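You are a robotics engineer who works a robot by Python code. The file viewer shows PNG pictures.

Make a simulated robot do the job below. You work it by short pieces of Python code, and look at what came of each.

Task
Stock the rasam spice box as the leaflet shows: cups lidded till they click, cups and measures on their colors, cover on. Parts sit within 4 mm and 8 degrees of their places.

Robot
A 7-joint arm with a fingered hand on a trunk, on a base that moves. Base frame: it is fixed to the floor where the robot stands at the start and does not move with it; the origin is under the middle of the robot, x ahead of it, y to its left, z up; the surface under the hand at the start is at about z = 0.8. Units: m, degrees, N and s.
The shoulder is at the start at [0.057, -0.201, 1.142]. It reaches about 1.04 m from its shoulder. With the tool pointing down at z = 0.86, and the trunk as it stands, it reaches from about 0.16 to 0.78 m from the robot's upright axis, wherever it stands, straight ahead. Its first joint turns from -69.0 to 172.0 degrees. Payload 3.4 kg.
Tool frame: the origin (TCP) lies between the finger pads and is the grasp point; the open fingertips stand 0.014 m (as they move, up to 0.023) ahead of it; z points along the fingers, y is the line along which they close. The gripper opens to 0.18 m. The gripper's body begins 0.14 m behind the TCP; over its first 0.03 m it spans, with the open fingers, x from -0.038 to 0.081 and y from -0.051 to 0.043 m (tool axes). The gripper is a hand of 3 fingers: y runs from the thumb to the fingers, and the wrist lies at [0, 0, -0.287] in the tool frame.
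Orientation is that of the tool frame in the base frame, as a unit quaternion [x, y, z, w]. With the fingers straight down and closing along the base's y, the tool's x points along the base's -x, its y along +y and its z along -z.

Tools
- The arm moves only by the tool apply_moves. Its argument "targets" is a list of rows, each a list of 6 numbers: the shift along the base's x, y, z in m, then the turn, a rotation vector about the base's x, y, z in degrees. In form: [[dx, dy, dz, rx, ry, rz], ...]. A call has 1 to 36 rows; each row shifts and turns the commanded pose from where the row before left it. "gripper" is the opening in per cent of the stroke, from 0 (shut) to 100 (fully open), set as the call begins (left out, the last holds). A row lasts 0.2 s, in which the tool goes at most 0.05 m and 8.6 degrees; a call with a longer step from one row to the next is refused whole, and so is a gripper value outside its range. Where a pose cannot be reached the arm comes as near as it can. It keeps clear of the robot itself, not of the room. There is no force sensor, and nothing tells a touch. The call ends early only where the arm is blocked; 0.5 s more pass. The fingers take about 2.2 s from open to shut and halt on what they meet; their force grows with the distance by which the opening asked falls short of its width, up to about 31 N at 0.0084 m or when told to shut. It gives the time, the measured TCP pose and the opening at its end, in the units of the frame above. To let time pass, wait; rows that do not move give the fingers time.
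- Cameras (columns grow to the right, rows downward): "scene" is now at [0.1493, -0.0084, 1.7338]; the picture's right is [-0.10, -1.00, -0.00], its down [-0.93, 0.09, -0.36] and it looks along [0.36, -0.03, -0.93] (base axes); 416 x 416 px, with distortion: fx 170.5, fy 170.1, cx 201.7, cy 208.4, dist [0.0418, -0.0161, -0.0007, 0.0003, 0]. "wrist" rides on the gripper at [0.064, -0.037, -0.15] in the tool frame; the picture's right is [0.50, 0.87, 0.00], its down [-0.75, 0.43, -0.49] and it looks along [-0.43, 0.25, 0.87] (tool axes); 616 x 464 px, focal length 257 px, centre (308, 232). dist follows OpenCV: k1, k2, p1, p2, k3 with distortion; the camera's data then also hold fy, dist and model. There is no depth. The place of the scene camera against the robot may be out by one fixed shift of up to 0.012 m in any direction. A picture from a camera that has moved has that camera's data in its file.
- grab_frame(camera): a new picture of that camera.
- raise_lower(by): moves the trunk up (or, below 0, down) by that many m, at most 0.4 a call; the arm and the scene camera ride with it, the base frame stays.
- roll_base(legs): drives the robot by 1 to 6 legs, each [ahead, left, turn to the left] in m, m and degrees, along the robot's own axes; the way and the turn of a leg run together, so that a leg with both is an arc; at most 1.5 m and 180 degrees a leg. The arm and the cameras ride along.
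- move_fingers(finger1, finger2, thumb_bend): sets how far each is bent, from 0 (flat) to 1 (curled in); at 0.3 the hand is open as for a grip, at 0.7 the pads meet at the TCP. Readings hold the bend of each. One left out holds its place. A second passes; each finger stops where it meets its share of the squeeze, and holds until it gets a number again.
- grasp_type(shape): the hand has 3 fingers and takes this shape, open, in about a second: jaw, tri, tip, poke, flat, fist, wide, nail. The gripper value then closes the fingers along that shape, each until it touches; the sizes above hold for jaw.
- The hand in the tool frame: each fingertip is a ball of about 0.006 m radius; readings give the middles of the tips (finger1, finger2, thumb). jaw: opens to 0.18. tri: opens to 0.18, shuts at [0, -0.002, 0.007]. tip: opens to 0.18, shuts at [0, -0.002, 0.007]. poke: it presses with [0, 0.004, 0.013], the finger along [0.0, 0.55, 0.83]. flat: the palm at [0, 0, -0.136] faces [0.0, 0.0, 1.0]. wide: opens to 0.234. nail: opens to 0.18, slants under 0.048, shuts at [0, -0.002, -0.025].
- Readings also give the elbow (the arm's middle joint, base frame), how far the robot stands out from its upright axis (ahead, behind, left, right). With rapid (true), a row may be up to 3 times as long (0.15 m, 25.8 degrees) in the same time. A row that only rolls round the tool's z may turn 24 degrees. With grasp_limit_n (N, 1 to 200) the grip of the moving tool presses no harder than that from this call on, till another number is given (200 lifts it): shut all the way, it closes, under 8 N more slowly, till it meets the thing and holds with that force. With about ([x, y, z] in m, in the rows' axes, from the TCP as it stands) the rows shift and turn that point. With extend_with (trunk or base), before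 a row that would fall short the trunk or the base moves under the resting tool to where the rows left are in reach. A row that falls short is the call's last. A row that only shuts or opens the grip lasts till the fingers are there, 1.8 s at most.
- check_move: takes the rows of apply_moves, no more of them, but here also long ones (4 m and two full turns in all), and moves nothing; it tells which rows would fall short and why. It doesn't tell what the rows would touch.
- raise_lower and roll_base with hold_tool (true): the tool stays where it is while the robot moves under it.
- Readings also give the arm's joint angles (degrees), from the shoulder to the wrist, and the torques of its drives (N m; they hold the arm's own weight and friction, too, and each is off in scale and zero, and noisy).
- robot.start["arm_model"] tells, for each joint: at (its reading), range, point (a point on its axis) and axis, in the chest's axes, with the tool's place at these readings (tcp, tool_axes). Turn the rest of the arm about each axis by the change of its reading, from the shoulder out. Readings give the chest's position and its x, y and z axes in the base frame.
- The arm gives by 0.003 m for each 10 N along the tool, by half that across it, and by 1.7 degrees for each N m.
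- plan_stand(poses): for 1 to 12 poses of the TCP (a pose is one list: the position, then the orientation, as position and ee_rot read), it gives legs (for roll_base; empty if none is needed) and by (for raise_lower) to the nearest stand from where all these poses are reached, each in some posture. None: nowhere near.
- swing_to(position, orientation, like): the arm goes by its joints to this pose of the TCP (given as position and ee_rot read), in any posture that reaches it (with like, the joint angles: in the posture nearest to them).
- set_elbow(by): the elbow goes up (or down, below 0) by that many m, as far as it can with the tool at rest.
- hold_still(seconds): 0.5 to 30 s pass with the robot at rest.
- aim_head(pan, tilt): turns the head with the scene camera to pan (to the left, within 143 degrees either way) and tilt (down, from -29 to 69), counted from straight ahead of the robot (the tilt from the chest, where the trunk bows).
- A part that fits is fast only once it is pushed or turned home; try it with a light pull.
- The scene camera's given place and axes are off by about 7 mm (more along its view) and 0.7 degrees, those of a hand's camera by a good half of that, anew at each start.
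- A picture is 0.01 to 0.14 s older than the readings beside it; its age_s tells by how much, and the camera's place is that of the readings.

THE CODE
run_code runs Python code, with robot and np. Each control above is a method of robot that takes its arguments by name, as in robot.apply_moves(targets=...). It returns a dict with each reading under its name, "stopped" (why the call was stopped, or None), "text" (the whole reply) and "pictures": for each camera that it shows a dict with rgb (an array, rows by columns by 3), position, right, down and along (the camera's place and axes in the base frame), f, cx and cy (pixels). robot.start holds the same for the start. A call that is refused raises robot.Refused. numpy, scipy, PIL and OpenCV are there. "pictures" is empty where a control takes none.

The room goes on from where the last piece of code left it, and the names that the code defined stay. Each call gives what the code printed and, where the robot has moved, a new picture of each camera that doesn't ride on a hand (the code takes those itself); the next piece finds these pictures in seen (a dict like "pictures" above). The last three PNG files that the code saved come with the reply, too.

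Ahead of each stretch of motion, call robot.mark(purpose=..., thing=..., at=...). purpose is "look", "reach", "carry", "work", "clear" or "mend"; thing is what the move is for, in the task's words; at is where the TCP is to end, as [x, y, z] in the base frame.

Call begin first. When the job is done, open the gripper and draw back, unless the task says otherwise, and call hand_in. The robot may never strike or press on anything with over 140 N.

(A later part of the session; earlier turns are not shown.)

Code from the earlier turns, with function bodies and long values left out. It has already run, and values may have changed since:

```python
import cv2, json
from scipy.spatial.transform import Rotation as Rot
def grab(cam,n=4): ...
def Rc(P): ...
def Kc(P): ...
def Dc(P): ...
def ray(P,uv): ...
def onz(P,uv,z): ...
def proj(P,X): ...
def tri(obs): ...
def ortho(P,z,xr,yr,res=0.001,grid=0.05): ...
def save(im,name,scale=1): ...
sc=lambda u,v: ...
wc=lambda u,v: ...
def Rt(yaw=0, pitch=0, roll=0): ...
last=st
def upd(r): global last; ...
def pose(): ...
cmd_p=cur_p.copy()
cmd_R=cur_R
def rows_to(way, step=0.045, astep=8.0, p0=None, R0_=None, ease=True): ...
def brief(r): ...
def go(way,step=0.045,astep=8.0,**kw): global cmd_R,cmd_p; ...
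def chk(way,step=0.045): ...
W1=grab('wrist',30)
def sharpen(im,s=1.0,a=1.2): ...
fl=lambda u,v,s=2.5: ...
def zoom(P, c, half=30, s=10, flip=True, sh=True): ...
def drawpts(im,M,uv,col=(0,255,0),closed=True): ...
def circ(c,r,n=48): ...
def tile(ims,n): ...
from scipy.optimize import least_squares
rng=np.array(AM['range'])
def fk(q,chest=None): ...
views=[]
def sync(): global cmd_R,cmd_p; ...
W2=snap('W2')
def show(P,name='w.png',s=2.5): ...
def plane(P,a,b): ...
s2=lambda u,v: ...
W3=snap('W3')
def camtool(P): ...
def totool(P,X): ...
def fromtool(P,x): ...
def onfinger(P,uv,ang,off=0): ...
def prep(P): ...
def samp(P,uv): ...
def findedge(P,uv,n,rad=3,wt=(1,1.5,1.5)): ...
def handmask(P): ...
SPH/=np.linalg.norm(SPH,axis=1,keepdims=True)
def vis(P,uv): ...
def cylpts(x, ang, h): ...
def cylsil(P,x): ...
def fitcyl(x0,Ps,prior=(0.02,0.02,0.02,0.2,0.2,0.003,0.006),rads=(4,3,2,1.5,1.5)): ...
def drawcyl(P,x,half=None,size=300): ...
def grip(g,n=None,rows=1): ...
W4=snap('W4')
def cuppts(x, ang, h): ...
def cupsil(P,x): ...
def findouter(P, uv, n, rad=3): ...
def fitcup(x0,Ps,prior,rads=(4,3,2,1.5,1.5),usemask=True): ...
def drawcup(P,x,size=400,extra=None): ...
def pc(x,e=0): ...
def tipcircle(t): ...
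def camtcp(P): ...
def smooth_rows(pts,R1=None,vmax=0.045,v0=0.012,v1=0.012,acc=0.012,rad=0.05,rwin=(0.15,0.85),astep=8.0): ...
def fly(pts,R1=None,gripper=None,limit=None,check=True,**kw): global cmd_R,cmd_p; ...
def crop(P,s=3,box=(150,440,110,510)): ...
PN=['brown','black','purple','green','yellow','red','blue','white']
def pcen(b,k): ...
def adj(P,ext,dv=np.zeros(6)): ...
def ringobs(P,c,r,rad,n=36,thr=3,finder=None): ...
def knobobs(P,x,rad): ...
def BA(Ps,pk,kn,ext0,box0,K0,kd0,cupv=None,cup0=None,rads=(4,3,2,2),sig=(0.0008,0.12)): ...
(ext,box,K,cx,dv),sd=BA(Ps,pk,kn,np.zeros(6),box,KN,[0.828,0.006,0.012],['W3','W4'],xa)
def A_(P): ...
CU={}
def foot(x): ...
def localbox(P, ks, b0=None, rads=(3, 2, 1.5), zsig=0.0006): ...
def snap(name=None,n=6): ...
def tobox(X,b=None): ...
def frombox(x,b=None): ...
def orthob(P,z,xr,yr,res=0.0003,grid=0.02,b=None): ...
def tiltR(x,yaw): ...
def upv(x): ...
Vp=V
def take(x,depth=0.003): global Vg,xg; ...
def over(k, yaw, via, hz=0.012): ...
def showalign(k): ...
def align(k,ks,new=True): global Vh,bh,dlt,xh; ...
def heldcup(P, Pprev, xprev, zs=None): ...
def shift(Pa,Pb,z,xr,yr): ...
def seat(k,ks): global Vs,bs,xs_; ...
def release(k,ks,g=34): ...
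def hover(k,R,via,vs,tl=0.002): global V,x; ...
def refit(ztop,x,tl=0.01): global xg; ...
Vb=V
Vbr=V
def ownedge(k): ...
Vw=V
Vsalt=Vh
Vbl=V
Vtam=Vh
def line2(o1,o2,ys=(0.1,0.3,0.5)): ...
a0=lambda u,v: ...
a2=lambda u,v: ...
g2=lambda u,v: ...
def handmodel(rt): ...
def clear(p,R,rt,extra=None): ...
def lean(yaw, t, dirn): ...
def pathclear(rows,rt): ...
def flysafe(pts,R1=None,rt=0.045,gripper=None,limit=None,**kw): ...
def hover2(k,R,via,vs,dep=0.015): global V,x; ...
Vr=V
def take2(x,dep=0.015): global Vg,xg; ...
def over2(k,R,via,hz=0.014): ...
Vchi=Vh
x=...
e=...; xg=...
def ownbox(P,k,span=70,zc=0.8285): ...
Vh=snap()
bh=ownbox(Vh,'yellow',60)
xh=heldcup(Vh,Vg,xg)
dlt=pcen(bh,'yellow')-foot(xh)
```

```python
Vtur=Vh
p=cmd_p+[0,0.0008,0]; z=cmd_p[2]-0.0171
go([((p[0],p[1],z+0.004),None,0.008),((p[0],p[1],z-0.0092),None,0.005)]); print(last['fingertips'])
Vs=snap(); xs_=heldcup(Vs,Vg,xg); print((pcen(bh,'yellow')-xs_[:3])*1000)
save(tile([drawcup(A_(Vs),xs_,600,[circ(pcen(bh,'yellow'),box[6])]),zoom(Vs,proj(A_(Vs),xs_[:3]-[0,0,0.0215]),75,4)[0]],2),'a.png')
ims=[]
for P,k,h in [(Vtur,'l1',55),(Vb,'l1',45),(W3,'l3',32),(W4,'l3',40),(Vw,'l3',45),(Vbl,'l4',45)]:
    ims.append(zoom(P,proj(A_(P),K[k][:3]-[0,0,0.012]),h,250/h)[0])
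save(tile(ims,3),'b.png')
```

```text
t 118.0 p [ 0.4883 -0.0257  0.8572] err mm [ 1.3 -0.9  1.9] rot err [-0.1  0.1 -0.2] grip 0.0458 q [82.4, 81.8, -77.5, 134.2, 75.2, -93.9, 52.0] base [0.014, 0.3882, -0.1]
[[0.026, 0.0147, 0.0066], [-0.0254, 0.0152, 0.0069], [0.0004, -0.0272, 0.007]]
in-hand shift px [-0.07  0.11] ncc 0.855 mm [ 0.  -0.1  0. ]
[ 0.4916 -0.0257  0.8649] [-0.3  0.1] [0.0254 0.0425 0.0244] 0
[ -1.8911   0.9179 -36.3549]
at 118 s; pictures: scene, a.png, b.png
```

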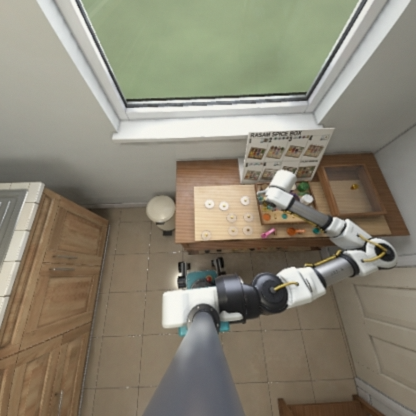

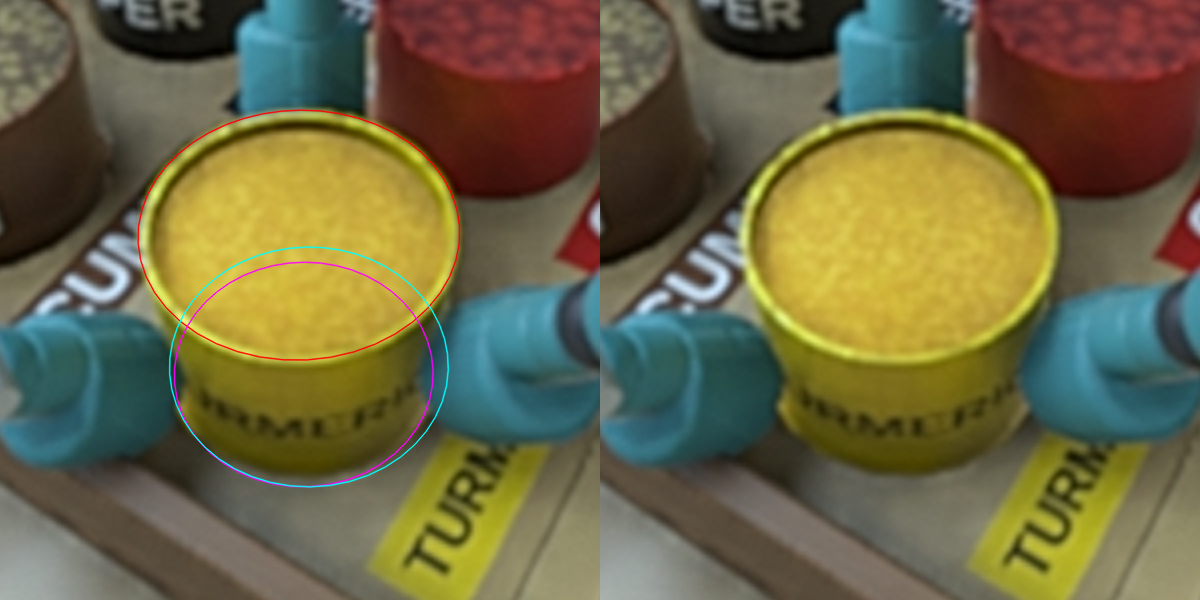

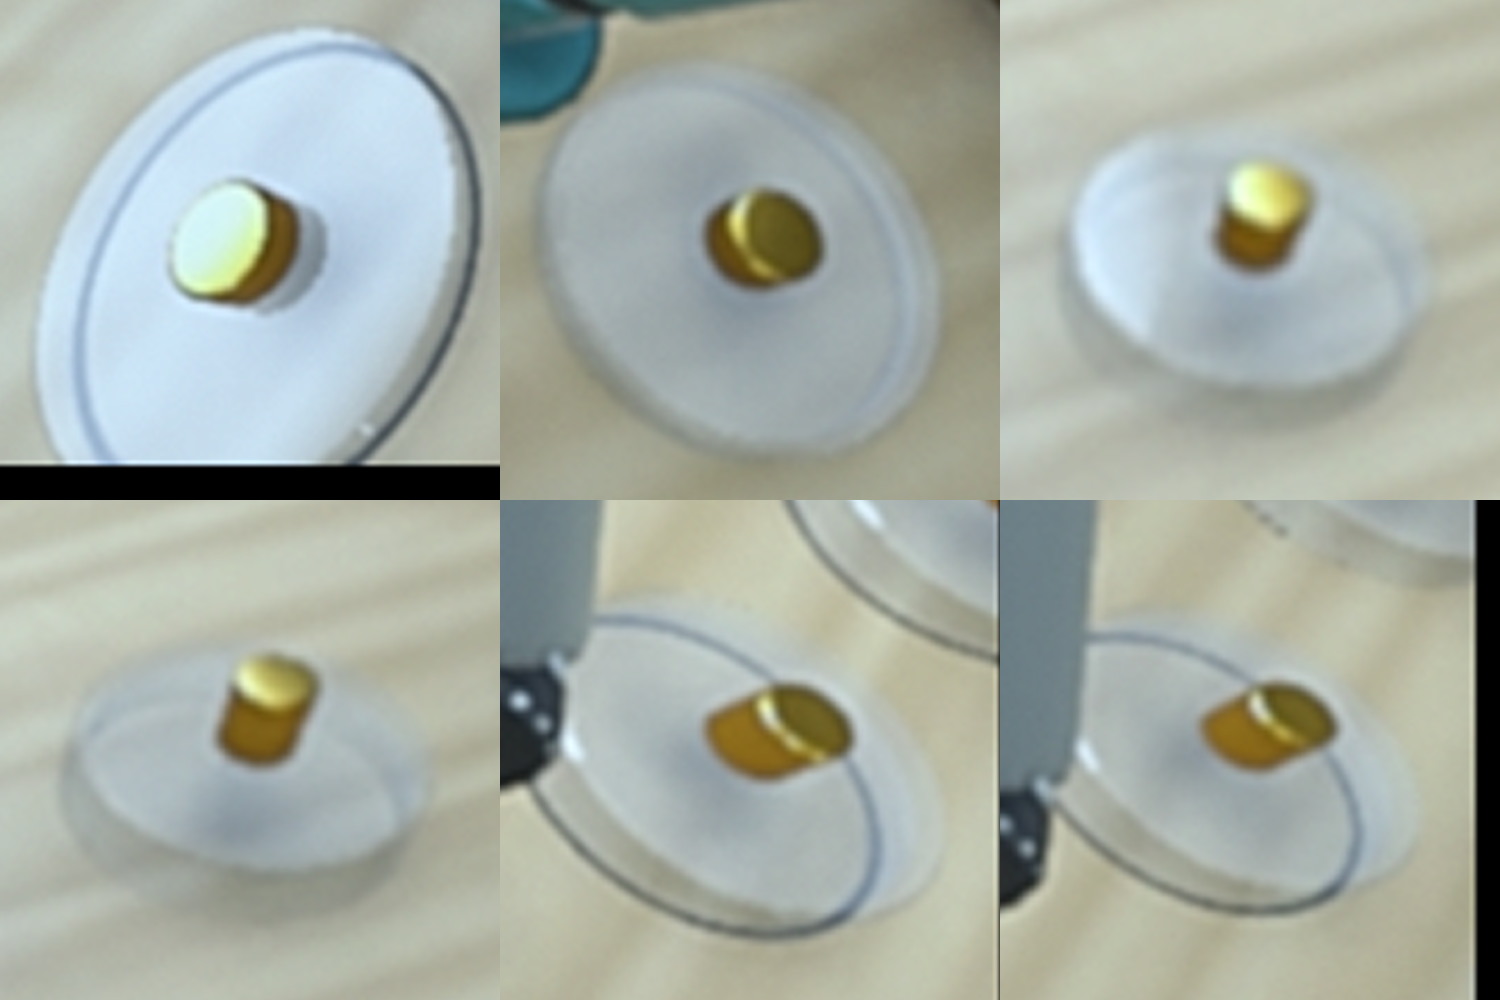

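```python
robot.mark(purpose='clear',thing='yellow cup',at=(cmd_p+[0,0,0.03]).tolist())
grip(34)
P=snap(); x=heldcup(P,Vg,xg)
go([(cmd_p+[0,0,0.010],None),(cmd_p+[0,0,0.030],None)])
Vy=snap(); show(Vy,s=2)
q=Rt(-78).as_quat()
poses=[[*K[k][:2],0.837,*q] for k in ('l3','l6','l7','l8')]+[[0.56,-0.24,0.89,*q],[0.57,-0.03,0.89,*q],[0.33,0.02,0.84,*q],[0.33,-0.14,0.84,*q],[0.32,-0.27,0.84,*q],[0.52,-0.5,0.9,*q],[0.52,-0.5,0.98,*q]]
print(robot.plan_stand(poses=poses)['text'])
# own IK check for a candidate stand
def ik(p,R,chest,qs):
    def f(q):
        a,b,pts=fk(q,chest); return np.r_[(a-p)*100,(b*R.inv()).as_rotvec()*20,(pts[3][2]-(pts[1][2]+pts[5][2])/2-0.02)*1.0]
    o=least_squares(f,qs,bounds=(rng[:,0],rng[:,1])); return o.x,np.linalg.norm(o.fun[:6])
C=np.array(last['chest axes']).T; c0=np.array(last['chest position'])
for d in [(-0.115,-0.29),(-0.10,-0.26)]:
    print(d)
    for ps in poses:
        qq,e=ik(np.array(ps[:3]),Rt(-78),(c0+[*d,0],C),[100,60,-90,100,90,-90,20]); print(np.round(ps[:3],2),qq.round(0),round(e,3),fk(qq,(c0+[*d,0],C))[2][3].round(2))
```

```text
t 119.6 p [ 0.4873 -0.0268  0.8549] err mm [ 0.3 -2.  -0.4] rot err [-0.3  0.1 -0.2] grip 0.06 q [82.2, 81.8, -77.7, 134.2, 75.0, -93.8, 52.0] base [0.014, 0.3882, -0.1]
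tips [[0.0285, 0.0171, 0.008], [-0.0302, 0.0179, 0.0068], [0.0, -0.035, 0.0066]]
in-hand shift px [0.91 1.3 ] ncc 0.866 mm [ 1.  -0.7  0. ]
[ 0.4928 -0.0264  0.8617] [-0.4  0. ] [0.0254 0.0425 0.0244] 0
t 120.7 p [ 0.4869 -0.0238  0.8837] err mm [-0.1  1.  -1.6] rot err [-0.2 -0.  -0. ] grip 0.0615 q [84.7, 81.7, -74.7, 134.6, 78.9, -97.3, 51.7] base [0.014, 0.3882, -0.1]
legs: [[0.0, -0.3, 0.0]]
by: 0.0
(-0.115, -0.29)
[0.52 0.3  0.84] [ 99.  -9. -97.  66.  95. -85.  63.] 0.0 [ 0.33 -0.02  1.15]
[0.35 0.19 0.84] [ 99.  15. -95. 119.  90. -85.  91.] 0.0 [ 0.34 -0.18  1.15]
[0.34 0.11 0.84] [ 99.  27. -96. 128.  89. -85.  89.] 0.0 [ 0.31 -0.26  1.15]
[0.34 0.34 0.84] [ 99.  -7. -95.  98.  91. -85.  93.] 0.0 [ 0.33 -0.03  1.15]
[ 0.56 -0.24  0.89] [106.  51. -98.  90.  96. -89.  27.] 0.0 [ 0.22 -0.39  1.18]
[ 0.57 -0.03  0.89] [104.  31. -95.  90.  96. -89.  47.] 0.0 [ 0.3  -0.28  1.18]
[0.33 0.02 0.84] [100.  42. -96. 137.  88. -86.  83.] 0.0 [ 0.27 -0.34  1.15]
[ 0.33 -0.14  0.84] [ 103.   67. -100.  141.   88.  -86.   62.] 0.0 [ 0.14 -0.45  1.15]
[ 0.32 -0.27  0.84] [ 120.   84. -117.  137.   89.  -86.   40.] 0.0 [ 0.03 -0.49  1.15]
[ 0.52 -0.5   0.9 ] [ 112.   63. -106.   69.   97.  -90.   -6.] 0.0 [ 0.16 -0.44  1.18]
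[ 0.52 -0.5   0.98] [ 122.   60. -111.   66.  101.  -96.   -8.] 0.0 [ 0.16 -0.43  1.22]
(-0.1, -0.26)
[0.52 0.3  0.84] [ 99.  -3. -96.  76.  93. -85.  67.] 0.0 [ 0.35 -0.03  1.15]
[0.35 0.19 0.84] [ 99.  20. -95. 124.  89. -85.  93.] 0.0 [ 0.34 -0.18  1.15]
[0.34 0.11 0.84] [ 99.  32. -96. 133.  88. -85.  89.] 0.0 [ 0.31 -0.26  1.15]
[0.34 0.34 0.84] [ 99.  -2. -95. 105.  91. -85.  96.] 0.0 [ 0.35 -0.03  1.15]
[ 0.56 -0.24  0.89] [107.  55. -99.  92.  96. -89.  25.] 0.0 [ 0.22 -0.38  1.18]
[ 0.57 -0.03  0.89] [104.  36. -95.  94.  96. -89.  46.] 0.0 [ 0.3  -0.28  1.18]
[0.33 0.02 0.84] [100.  47. -97. 141.  88. -86.  82.] 0.0 [ 0.26 -0.34  1.15]
[ 0.33 -0.14  0.84] [ 105.   73. -102.  143.   88.  -86.   58.] 0.0 [ 0.12 -0.44  1.15]
[ 0.32 -0.27  0.84] [ 151.   89. -147.  137.   88.  -87.   36.] 0.0 [ 0.01 -0.47  1.14]
[ 0.52 -0.5   0.9 ] [ 113.   64. -108.   67.   97.  -90.  -10.] 0.0 [ 0.16 -0.41  1.18]
[ 0.52 -0.5   0.98] [ 124.   61. -113.   63.  101.  -96.  -12.] 0.0 [ 0.17 -0.4   1.22]
at 121 s; pictures: scene, w.png
```

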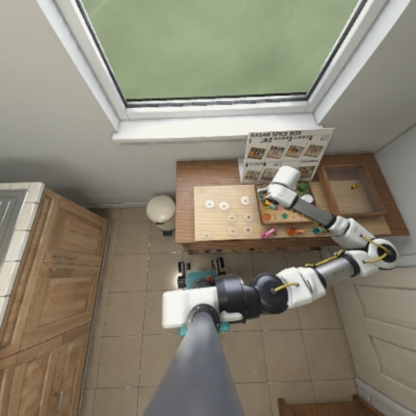

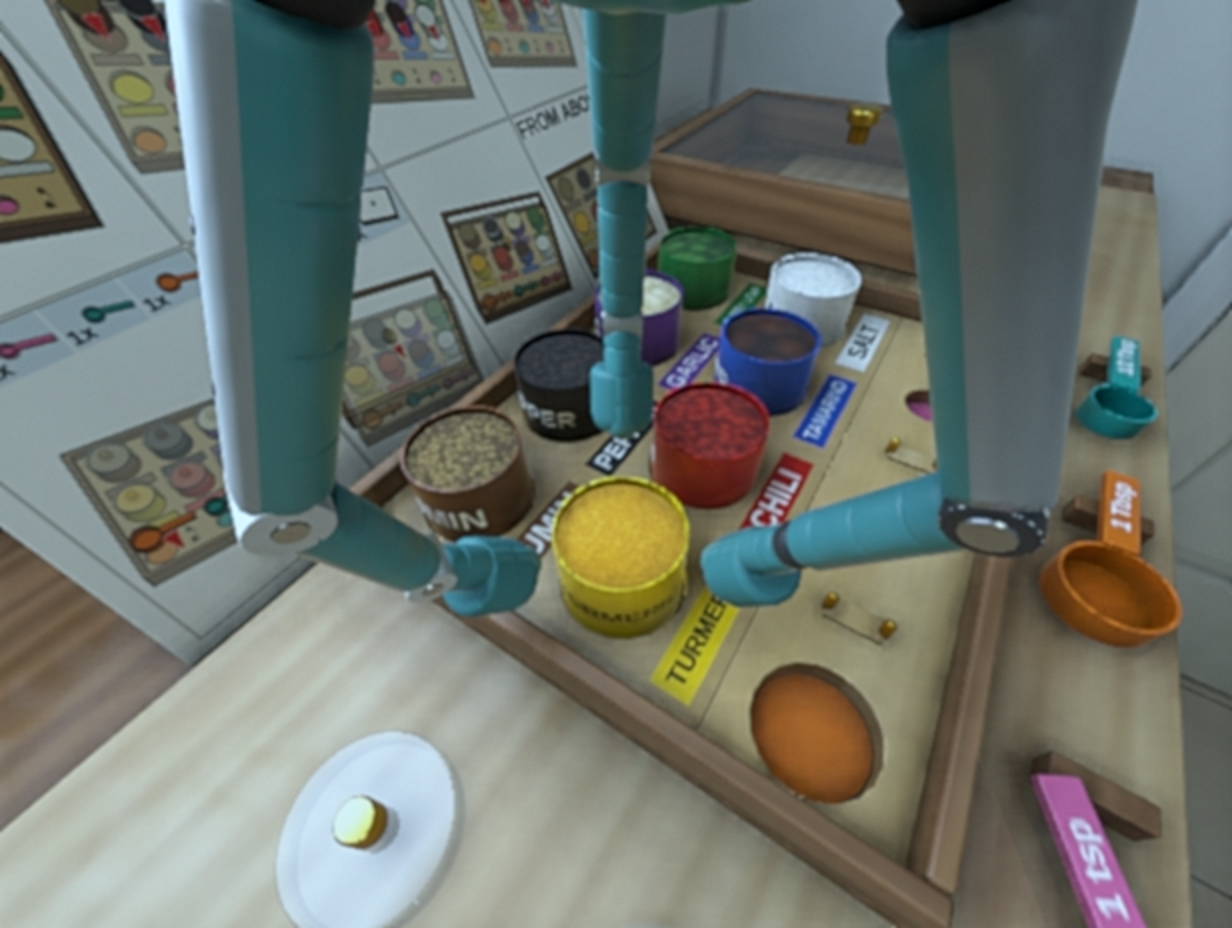

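```python
robot.mark(purpose='reach',thing='lid for the green cup',at=[0.520,0.088,0.837])
fly([(cmd_p[0],cmd_p[1],0.90),(0.52,0.087,0.90),(0.52,0.087,0.88)],Rt(-78),gripper=17,v0=0.015,rwin=(0.1,0.9))
Va=snap()
r=upd(robot.roll_base(legs=[[-0.135,-0.275,0]],hold_tool=True)); print(r['text']); brief(r)
V=snap(); show(V,s=2)
```

```text
t 122.4 p [0.5196 0.0873 0.8786] err mm [-0.4  0.3 -1.4] rot err [-0.3  0.1  0.2] grip 0.0307 q [89.6, 67.3, -76.3, 126.3, 91.2, -97.4, 46.7] base [0.014, 0.3882, -0.1]
t: 128.9
position: [0.5192, 0.0922, 0.8791]
ee_rot: [0.625, 0.78, -0.002, 0.0]
grip_width: 0.0307
shape: jaw
bend: [0.64, 0.63, 0.63]
fingertips: [[0.0181, 0.0099, 0.0073], [-0.0186, 0.011, 0.0069], [-0.0001, -0.0219, 0.007]]
joint angles: [92.8, 22.6, -80.2, 93.5, 86.2, -98.6, 58.3]
joint torques: [24.27, -1.91, 9.23, -3.04, -1.06, -0.27, -0.21]
elbow: [0.3048, -0.2012, 1.1206]
trunk travel left (down, up): [-0.25, 0.293]
robot x, y, heading: [-0.12, 0.1145, 0.6]
stands out: [0.693, 0.264, 0.244, 0.395]
chest position: [-0.0778, 0.1098, 1.1446]
chest axes: [[0.9917, 0.0095, -0.1284], [-0.0092, 1.0, 0.003], [0.1285, -0.0018, 0.9917]]
head pan, tilt: [-5.6, 68.8]
t 128.9 p [0.5192 0.0922 0.8791] err mm [-0.8  5.2 -0.9] rot err [-0.2  0.1  0.6] grip 0.0307 q [92.8, 22.6, -80.2, 93.5, 86.2, -98.6, 58.3] base [-0.12, 0.1145, 0.6]
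at 129 s; pictures: scene, w.png
```

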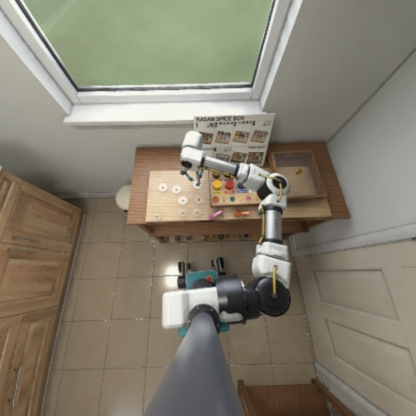

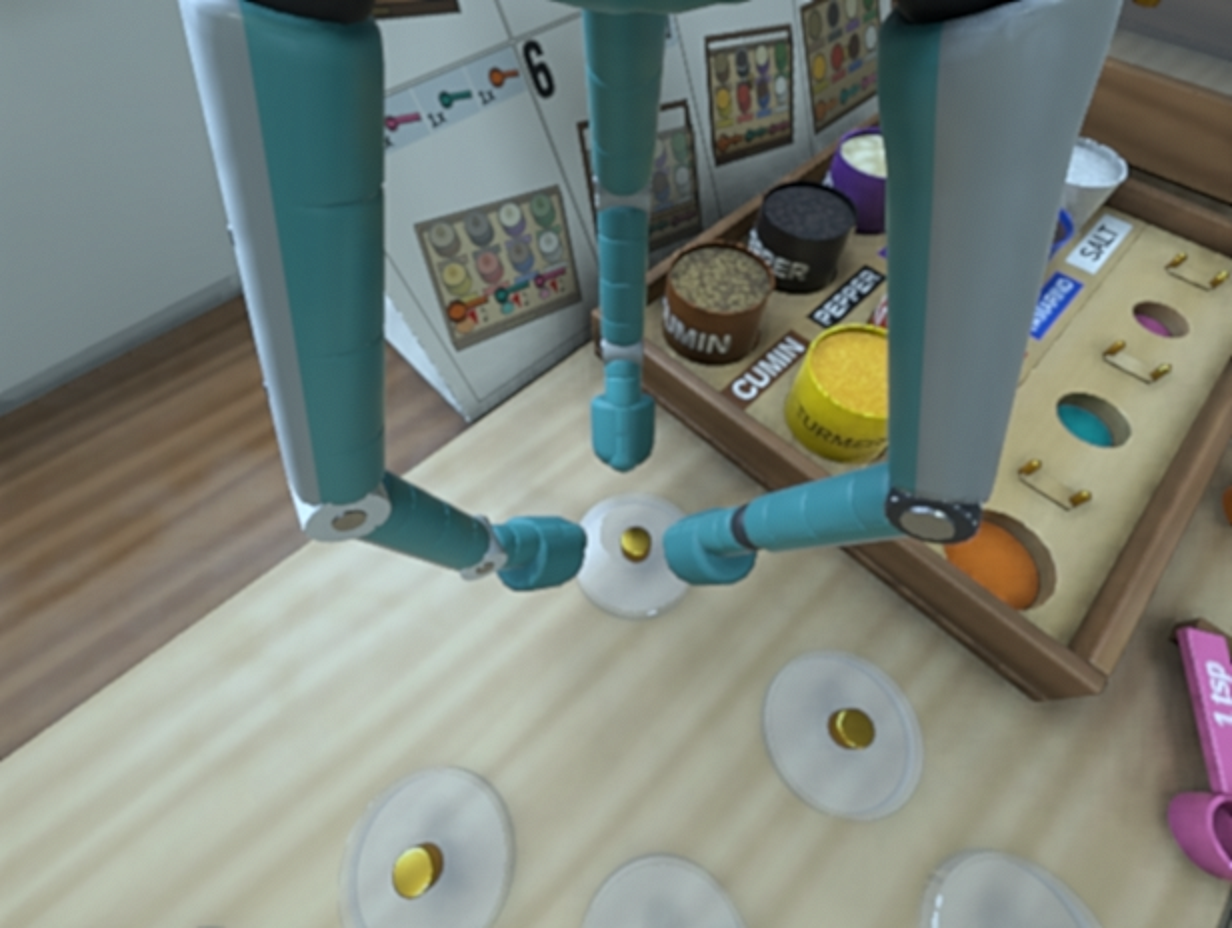

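```python
cmd_p=(camtcp(V)-np.array([0.0012,-0.0003,-0.0016])+np.array(last['position'])-np.array([0,-0.0004,-0.0004]))/2; cmd_R=Rot.from_euler('z',0.45,degrees=True)*Rt(-78); print(cmd_p)
V['cmd']=(cmd_p.copy(),cmd_R)
def fitknob(x0,Ps,prior=(0.01,0.01,0.005,1e-5,1e-5,0.001,0.003),rads=(5,3,2,1.5)):
    x0=np.array(x0,float); x=x0.copy()
    for rad in rads:
        D=[]
        for P in Ps:
            A,H,uv,n=cylsil(P,x); cc=proj(P,x[:3]-[0,0,x[6]/2]); n=n*np.sign(((uv-cc)*n).sum(1))[:,None]
            if uv.min()<0: continue
            e,g=findouter(P,uv,n,rad); ok=vis(P,uv)&(g>4); D.append((P,A[ok],H[ok],e[ok],n[ok]))
        def f(x): return np.concatenate([((proj(P,cylpts(x,A,H))-e)*n).sum(1) for P,A,H,e,n in D if len(A)]+[(x-x0)/np.array(prior)*0.5])
        s_=least_squares(f,x,loss='soft_l1',f_scale=0.5,x_scale=[.001]*3+[.02]*2+[.001]*2); x=s_.x
    return x,float(np.median(abs(s_.fun)))
L1views=[Vtur,Vy,Vb,Va,V,Vp,W1,W2]
x,e=fitknob(K['l1'],[A_(P) for P in L1views]); pc(x,e)
ims=[]
for P in L1views[:6]:
    Q=A_(P); h=0.036*256.7/((x[:3]-Q['position'])@Q['along'])*1.2; im,M=zoom(Q,proj(Q,x[:3]-[0,0,0.012]),h,250/h); a=np.linspace(0,2*np.pi,48)
    drawpts(im,M,proj(Q,cylpts(x,a,0*a))); drawpts(im,M,proj(Q,cylpts(x,a,0*a+1)),(255,0,255))
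    drawpts(im,M,proj(Q,circ([*x[:2],0.822],0.0265)),(255,0,0)); drawpts(im,M,proj(Q,circ([*x[:2],0.812],0.0265)),(0,0,255))
    ims.append(im)
save(tile(ims,3),'a.png')
Q=A_(V); im,M=zoom(Q,proj(Q,fromtool(V,[0,0,0.007])),70,8)
for t in V['tips']:
    X=V['tR'].apply(t)+camtcp(V); uv=proj(Q,X+0.006*SPH); hull=cv2.convexHull(uv.astype(np.float32))[:,0]; drawpts(im,M,hull,(255,0,0))
save(im,'b.png')
```

```text
[0.5194 0.0931 0.8791]
[0.5202 0.0878 0.8309] [-0.  0.] [0.0061 0.0078] 0.46
at 129 s; pictures: a.png, b.png
```

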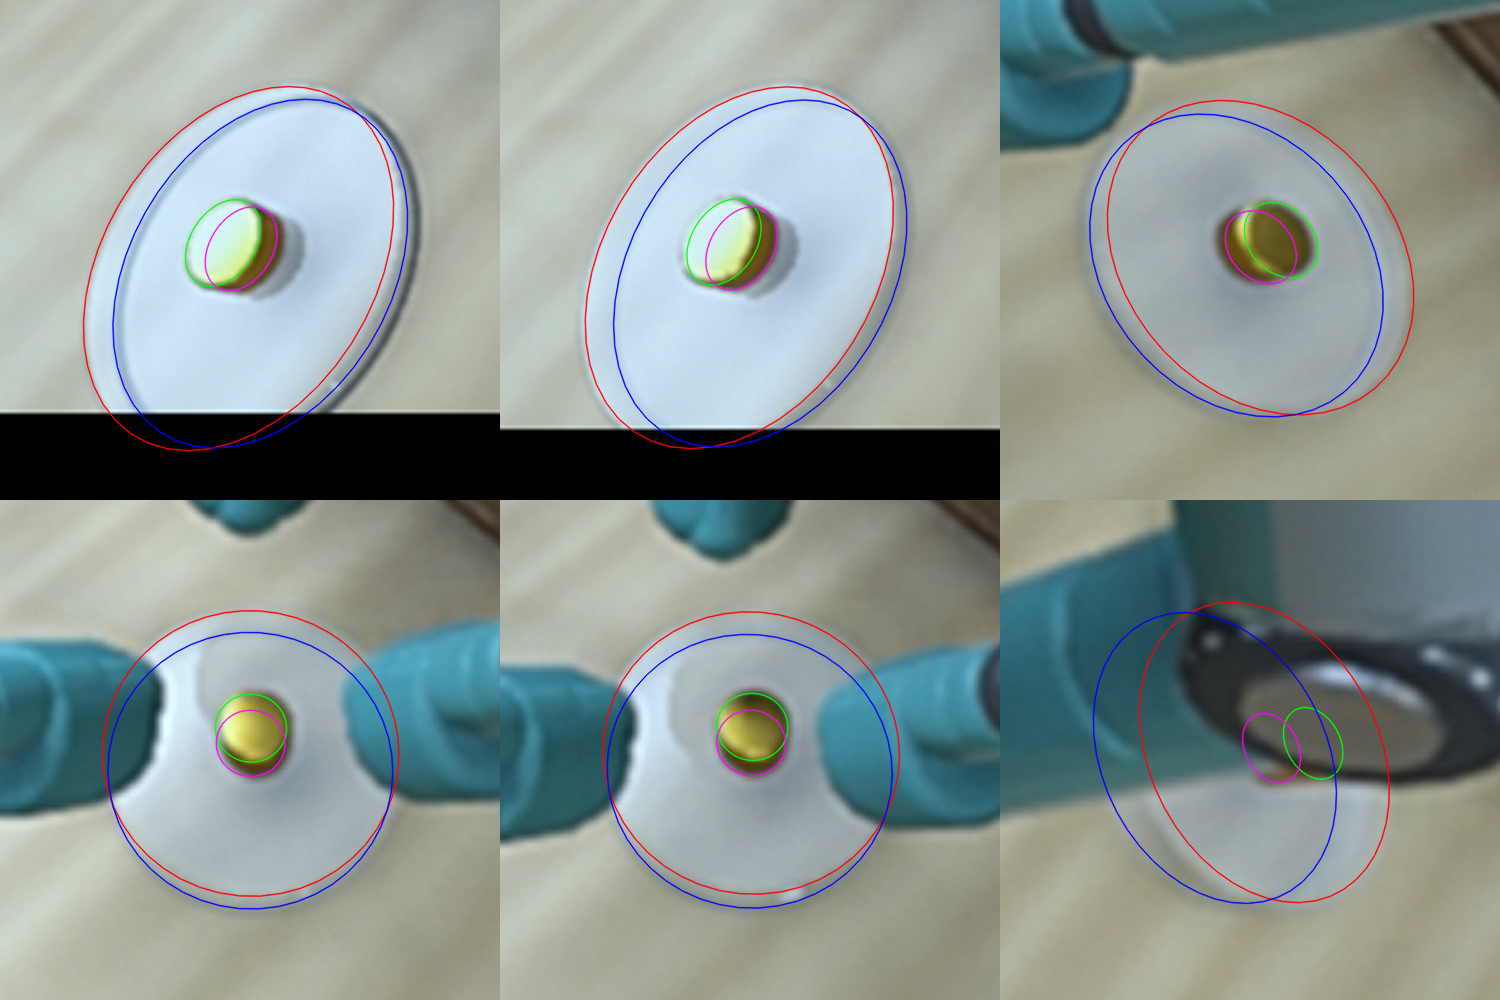

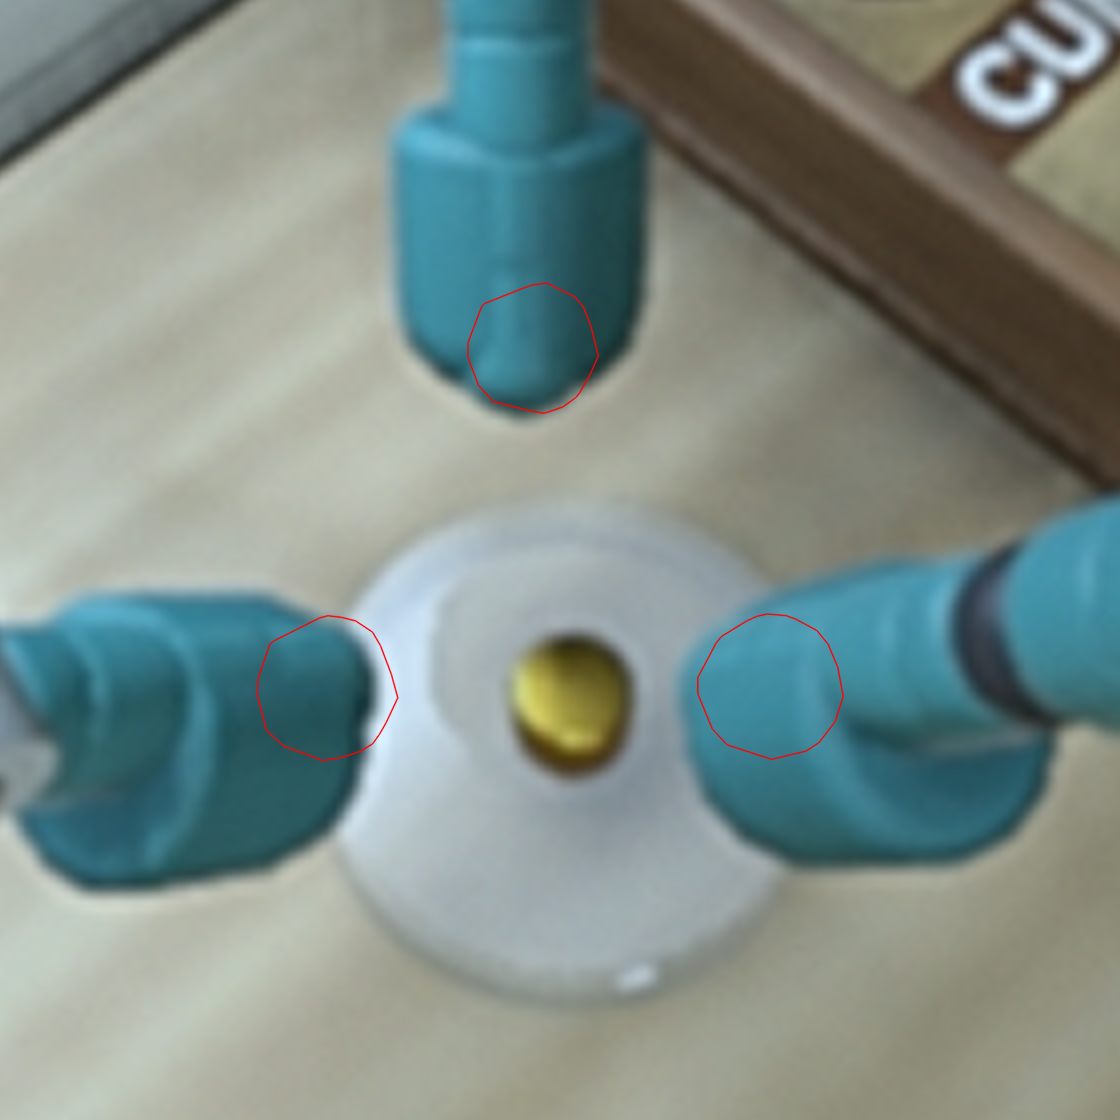

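```python
HOFF=np.array([0.0010,0.0013,0])
def knobin(P,xy,z=0.8312):
    x,e=fitknob(np.r_[xy[0],xy[1],z,0,0,0.006,0.0095],[A_(P)],prior=(0.02,0.02,1e-5,1e-5,1e-5,0.0005,1e-5),rads=(7,5,3,2,1.5)); pc(x,e); return x
def drawlid(P,x,size=500,extra=None,zl=0.0097):
    Q=A_(P); h=0.043*256.7/((x[:3]-Q['position'])@Q['along']); im,M=zoom(Q,proj(Q,x[:3]-[0,0,0.012]),h,size/2/h); a=np.linspace(0,2*np.pi,48)
    drawpts(im,M,proj(Q,cylpts(x,a,0*a)))
    drawpts(im,M,proj(Q,circ(x[:3]-[0,0,zl],0.0265)),(255,0,0)); drawpts(im,M,proj(Q,circ(x[:3]-[0,0,zl+0.010],0.0265)),(0,0,255))
    for e in (extra or []): drawpts(im,M,proj(Q,e),(0,255,255))
    return im
def picklid(P,xy,zc=0.835):
    global Vg,xk
    x=knobin(P,xy)
    d=x[:3]-camtcp(P)-P['tR'].apply(HOFF); g=np.r_[cmd_p[:2]+d[:2],zc]; print('goal',g)
    assert np.linalg.norm(d[:2])<0.012
    go([(g+[0,0,0.016],None,0.03),(g,None,0.008)])
    P1=snap(); xk=knobin(P1,x[:2]); print('knob in tool',P1['tR'].inv().apply(xk[:3]-camtcp(P1)),P1['tips'])
    grip(0,15)
    Vg=snap(); print(tipcircle(Vg['tips']))
    save(tile([drawlid(P1,xk,600),zoom(Vg,proj(A_(Vg),xk[:3]-[0,0,0.012]),60,5)[0]],2),'a.png')
picklid(V,K['l1'])
```

```text
[0.5203 0.0873 0.8312] [-0. -0.] [0.0058 0.0095] 0.18
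goal [0.5179 0.0858 0.835 ]
t 129.9 p [0.5182 0.0853 0.8378] err mm [ 0.3 -0.5  2.8] rot err [-0.2 -0.   0.1] grip 0.0315 q [89.2, 23.8, -81.7, 94.5, 82.9, -95.8, 57.7] base [-0.1199, 0.1145, 0.6]
[0.5209 0.0884 0.8312] [-0. -0.] [0.006  0.0095] 0.22
knob in tool [0.0021 0.0014 0.0049] [[ 0.0181  0.0099  0.0073]
 [-0.0186  0.011   0.0069]
 [-0.0001 -0.0219  0.007 ]]
t 130.7 p [0.5182 0.0865 0.8377] err mm [0.3 0.7 2.7] rot err [-0.2 -0.   0.1] grip 0.0163 q [89.2, 23.7, -81.6, 94.2, 82.9, -95.8, 57.5] base [-0.12, 0.1146, 0.6]
tips [[0.012, 0.0063, 0.0068], [-0.0128, 0.0059, 0.007], [0.0, -0.0138, 0.0069]]
(array([-0.0003,  0.    ]), np.float64(0.013815572186968288))
at 131 s; pictures: scene, a.png
```

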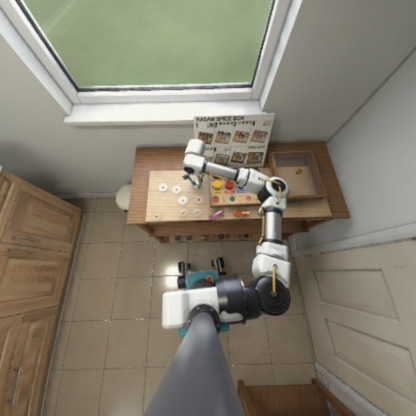

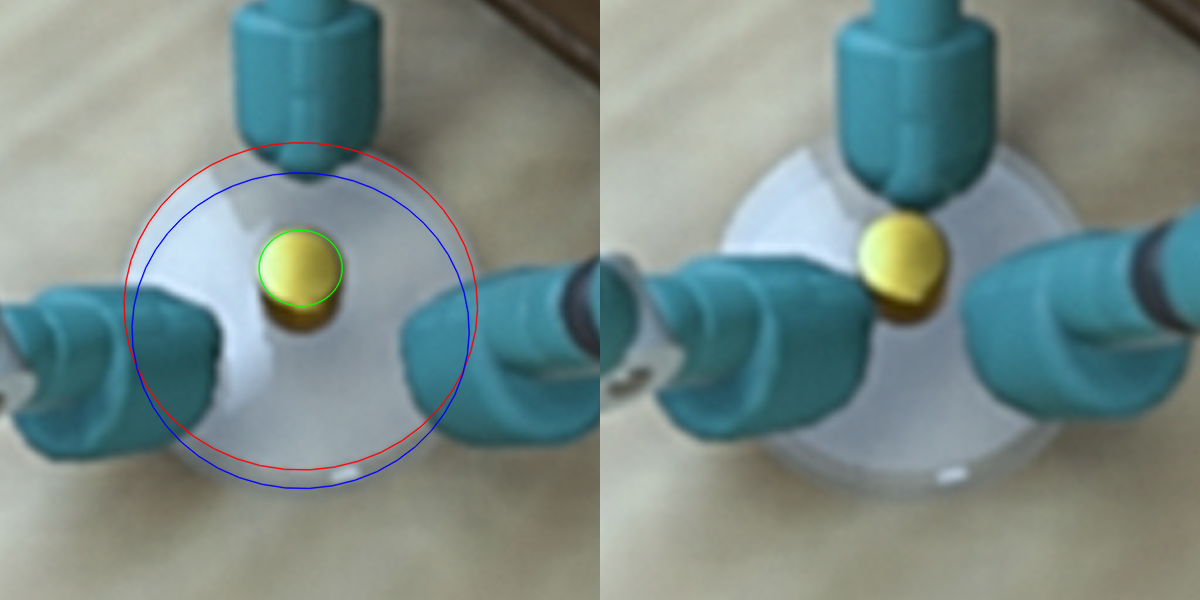

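```python
print(last['joint torques'])
r=go([(cmd_p+[0,0,0.002],None),(cmd_p+[0,0,0.002],None)],gripper=0); print(r['fingertips'],r['joint torques'],tipcircle(r['fingertips']))
Vg=snap()
save(zoom(Vg,proj(A_(Vg),xk[:3]-[0,0,0.012]),50,8)[0],'a.png')
```

```text
[20.67, -1.0, 6.11, -2.04, -0.57, 0.03, -0.3]
t 131.8 p [0.5179 0.0869 0.8374] err mm [-0.   1.1  0.4] rot err [ 0.  -0.2  0.2] grip 0.0098 q [89.2, 23.8, -81.6, 94.5, 82.8, -95.7, 57.7] base [-0.1199, 0.1146, 0.6]
[[0.0094, 0.0046, 0.0086], [-0.0085, 0.004, 0.0076], [-0.0006, -0.0083, 0.006]] [22.32, -2.39, 7.6, -3.01, -1.08, 0.01, -0.33] (array([0.0006, 0.0011]), np.float64(0.009500263108686024))
at 132 s; pictures: scene, a.png
```

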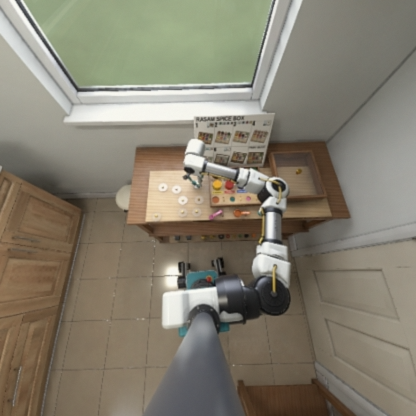

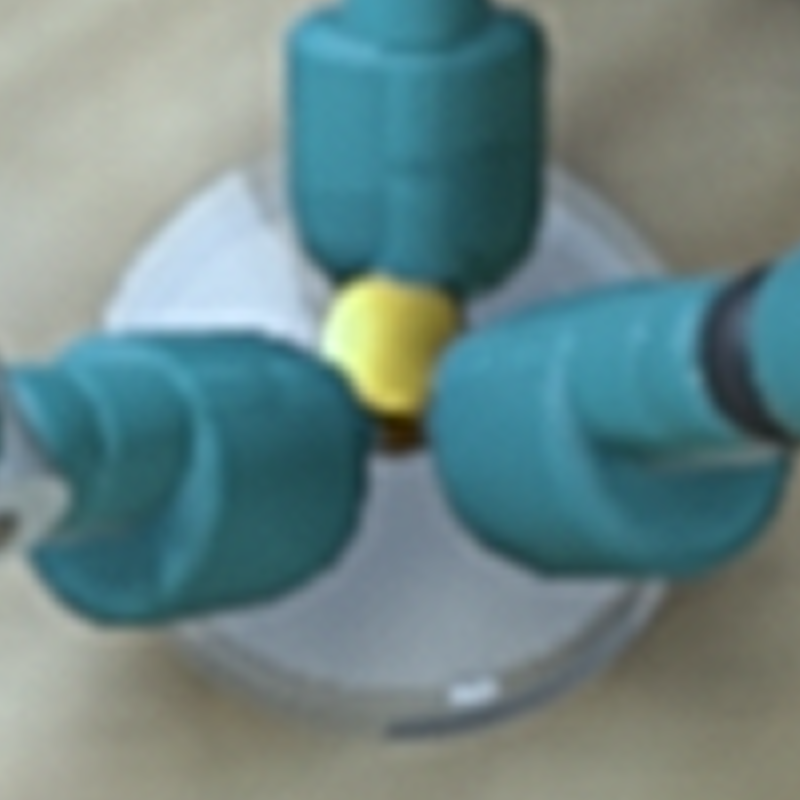

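```python
xk=knobin(Vg,xk[:2]); kt=Vg['tR'].inv().apply(xk[:3]-camtcp(Vg)); print('knob in tool',kt)
def overlid(k,via=[]):
    c=pcen(box,k); t=np.r_[c[:2]-cmd_R.apply(kt)[:2]-[0.0012,0.0],0.8965]
    robot.mark(purpose='carry',thing='lid for the %s cup'%k,at=(t-[0,0,0.016]).tolist())
    r=fly([(cmd_p[0],cmd_p[1],0.918)]+via+[(t[0],t[1],0.918),t],v0=0.01,v1=0.007,rad=0.04); print(r['fingertips'],tipcircle(r['fingertips']))
overlid('green')
Vh=snap(); show(Vh,s=2)
save(zoom(Vh,proj(A_(Vh),fromtool(Vh,[0,0,0.02])),55,9)[0],'a.png')
```

```text
[0.5209 0.0884 0.8312] [0. 0.] [0.006  0.0095] 0.0
knob in tool [0.0005 0.0011 0.0052]
t 135.0 p [ 0.5564 -0.2456  0.8964] err mm [-0.7 -0.1 -0.1] rot err [-0.3  0.2  0.2] grip 0.0098 q [92.8, 50.5, -76.7, 86.2, 86.0, -100.0, 22.8] base [-0.1199, 0.1146, 0.6]
[[0.0095, 0.0037, 0.0069], [-0.0076, 0.0059, 0.0067], [-0.0007, -0.0087, 0.0057]] (array([0.0004, 0.0008]), np.float64(0.009532249486392896))
at 135 s; pictures: scene, w.png, a.png
```

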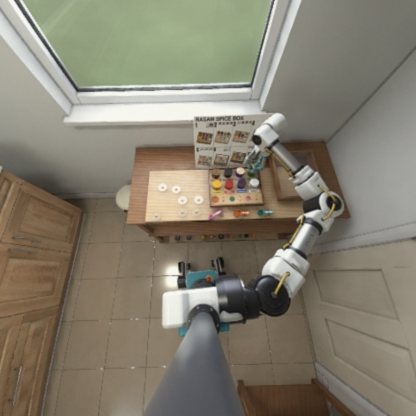

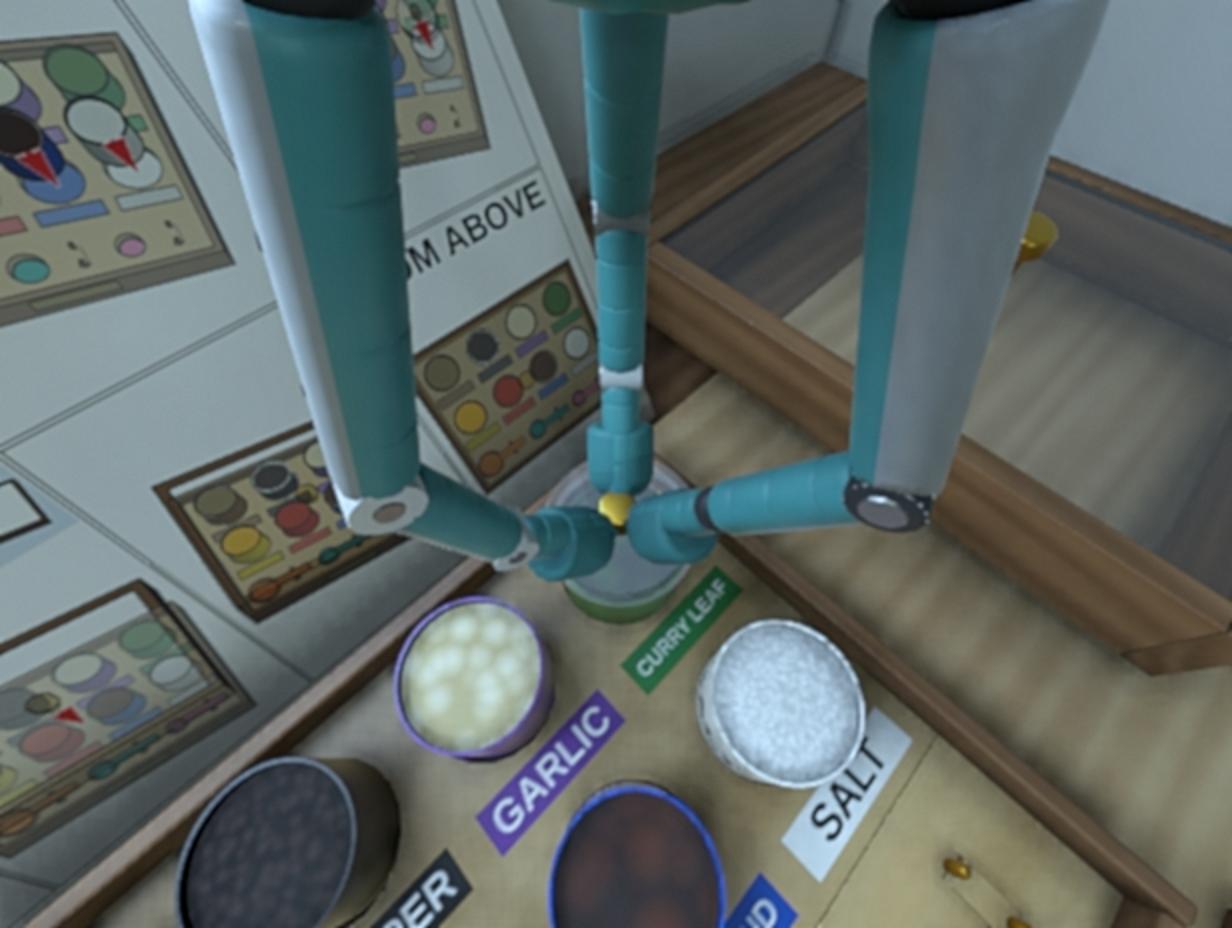

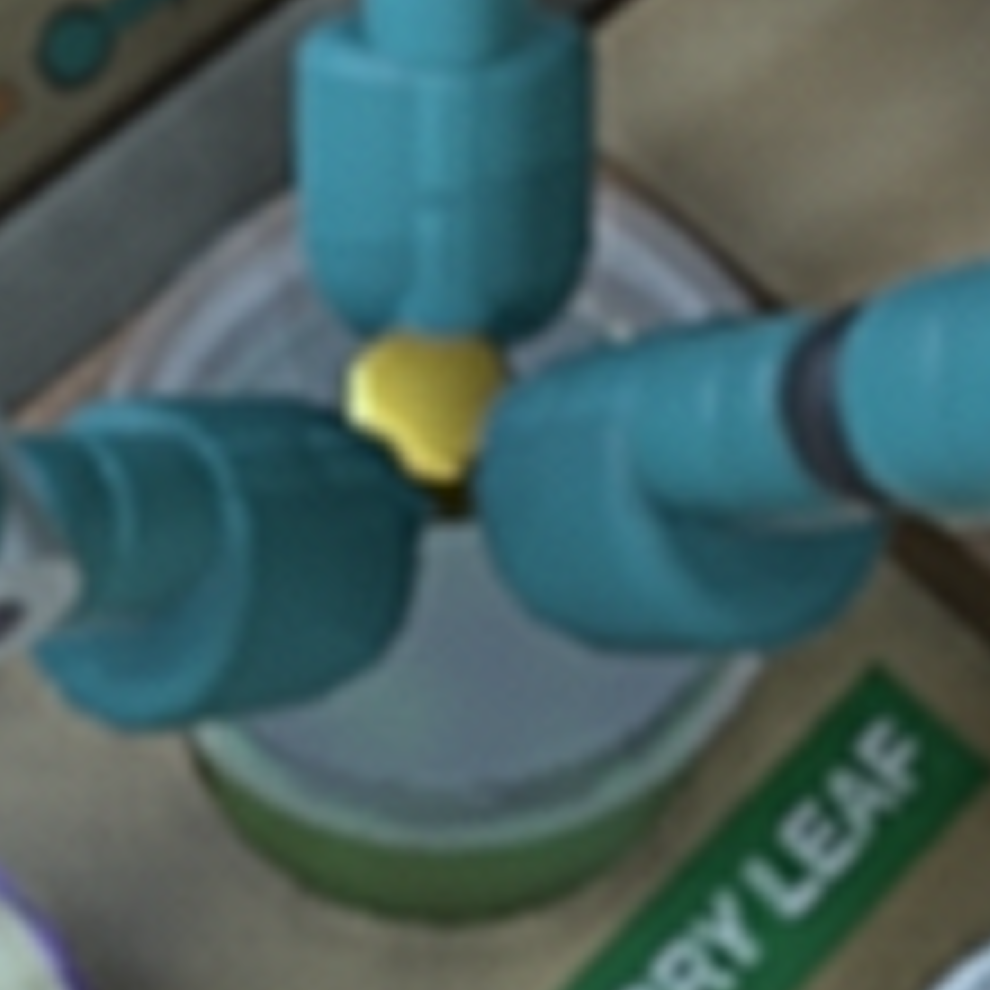

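```python
Vl1=Vh
def rimobs(Q,c,r,rad,full=True):
    A,e,n=ringobs(Q,c,r,rad,n=48,thr=4)
    return A,e,n
def heldmask(P,c,r,ztop,zbot):
    m=P['mask'].copy(); Q=A_(P); uv=proj(Q,np.r_[circ([*c[:2],ztop],r),circ([*c[:2],zbot],r)]); cv2.fillConvexPoly(m,cv2.convexHull(uv.round().astype(np.int32)),1); return m
Vpur=[P for P in views if P['name'].startswith('V') and abs(P['tp'][1]+0.1738)<0.0003 and abs(P['tp'][0]-0.5561)<0.0003][0]
mapviews=[(Vpur,['green']),(Vsalt,['green','black']),(Vtam,['purple','white','brown']),(Vchi,['green','white','blue','black']),(Vtur,['green','white','blue','red','brown']),(Vy,['green','white','blue','red','brown','yellow']),(V,['brown','black','yellow']),(Va,['brown','black','yellow']),(Vl1,['purple','white','blue','black'])]
ZR=0.8615
CM={k:np.r_[pcen(box,k)[:2],ZR] for k in PN}; RM={k:0.0252 for k in PN}
def fitmap(mv,rads=(4,2.5,1.5)):
    nv=len(mv); z0=np.r_[np.array([CM[k][:2] for k in PN]).ravel(),[0.0252]*8,ZR,np.zeros(3*nv)]; z=z0.copy()
    sg=np.r_[[0.002]*16,[0.0003]*8,0.003,[0.001]*(3*nv)]
    un=lambda z:({k:np.r_[z[2*i:2*i+2],z[24]] for i,k in enumerate(PN)},dict(zip(PN,z[16:24])),z[25:].reshape(nv,3))
    for rad in rads:
        C,Rr,T=un(z); D=[]
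        for j,(P,ks) in enumerate(mv):
            Q=A_(P)
            for k in ks:
                A,e,n=rimobs(Q,C[k]+T[j],Rr[k],rad); D.append((j,Q,k,A,e,n))
        def f(z,split=False):
            C,Rr,T=un(z); o=[((proj(Q,C[k]+T[j]+Rr[k]*np.c_[np.cos(A),np.sin(A),0*A])-e)*n).sum(1) for j,Q,k,A,e,n in D if len(A)]
            o=[np.sign(r_)*np.sqrt(2*0.09*(np.sqrt(1+r_**2/0.09)-1)) for r_ in o]
            return o if split else np.concatenate(o+[(z-z0)/sg])
        z=least_squares(f,z,x_scale=0.001).x
    print([(d[2],round(float(np.sqrt((o**2).mean())),2)) for d,o in zip(D,f(z,True))])
    return un(z)
C_,R_,T_=fitmap(mapviews)
for k in PN: print(k,C_[k],round(R_[k],4),((C_[k]-pcen(box,k))[:2]*1000).round(1))
print(T_*1000)
ims=[]
for j,(P,ks) in enumerate(mapviews):
    for k in ks:
        Q=A_(P); c=C_[k]+T_[j]; h=0.036*256.7/((c-Q['position'])@Q['along']); im,M=zoom(Q,proj(Q,c),h,100/h); drawpts(im,M,proj(Q,circ(c,R_[k])),(255,0,0)); ims.append(im)
save(tile(ims,7),'a.png')
```

```text
[('green', 0.47), ('green', 0.36), ('black', 0.54), ('purple', 0.45), ('white', 0.3), ('brown', 0.39), ('green', 0.65), ('white', 0.38), ('blue', 0.75), ('black', 0.57), ('green', 0.56), ('white', 0.4), ('blue', 0.67), ('red', 0.51), ('brown', 0.58), ('green', 0.56), ('white', 0.4), ('blue', 0.67), ('red', 0.5), ('brown', 0.55), ('yellow', 0.4), ('brown', 0.59), ('black', 0.45), ('yellow', 0.4), ('brown', 0.64), ('black', 0.42), ('yellow', 0.47), ('purple', 0.55), ('white', 0.51), ('blue', 0.32), ('black', 0.53)]
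brown [ 0.5717 -0.0302  0.8628] 0.0255 [ 1.  -0.3]
black [ 0.5674 -0.102   0.8628] 0.0251 [ 0.5 -0.4]
purple [ 0.5642 -0.1741  0.8628] 0.0255 [ 1.1 -0.9]
green [ 0.5577 -0.2436  0.8628] 0.0255 [-1.6  1.2]
yellow [ 0.4918 -0.0259  0.8628] 0.0255 [ 0.9 -0.2]
red [ 0.4856 -0.0951  0.8628] 0.025 [-1.5  2.2]
blue [ 0.4842 -0.1693  0.8628] 0.0249 [ 0.8 -0.4]
white [ 0.4805 -0.2394  0.8628] 0.0256 [1.  1.1]
[[ 0.1989 -0.0472  0.3188]
 [-0.6119 -0.1143  0.266 ]
 [ 0.7349  0.0506 -1.1974]
 [-0.2974  0.4222 -0.058 ]
 [-1.2621  0.6766  0.395 ]
 [ 0.2204  0.9423  0.3022]
 [ 0.2224 -0.374  -0.5354]
 [-0.5491 -0.6322  0.2287]
 [ 1.9089 -0.3404  0.425 ]]
at 135 s; pictures: a.png
```

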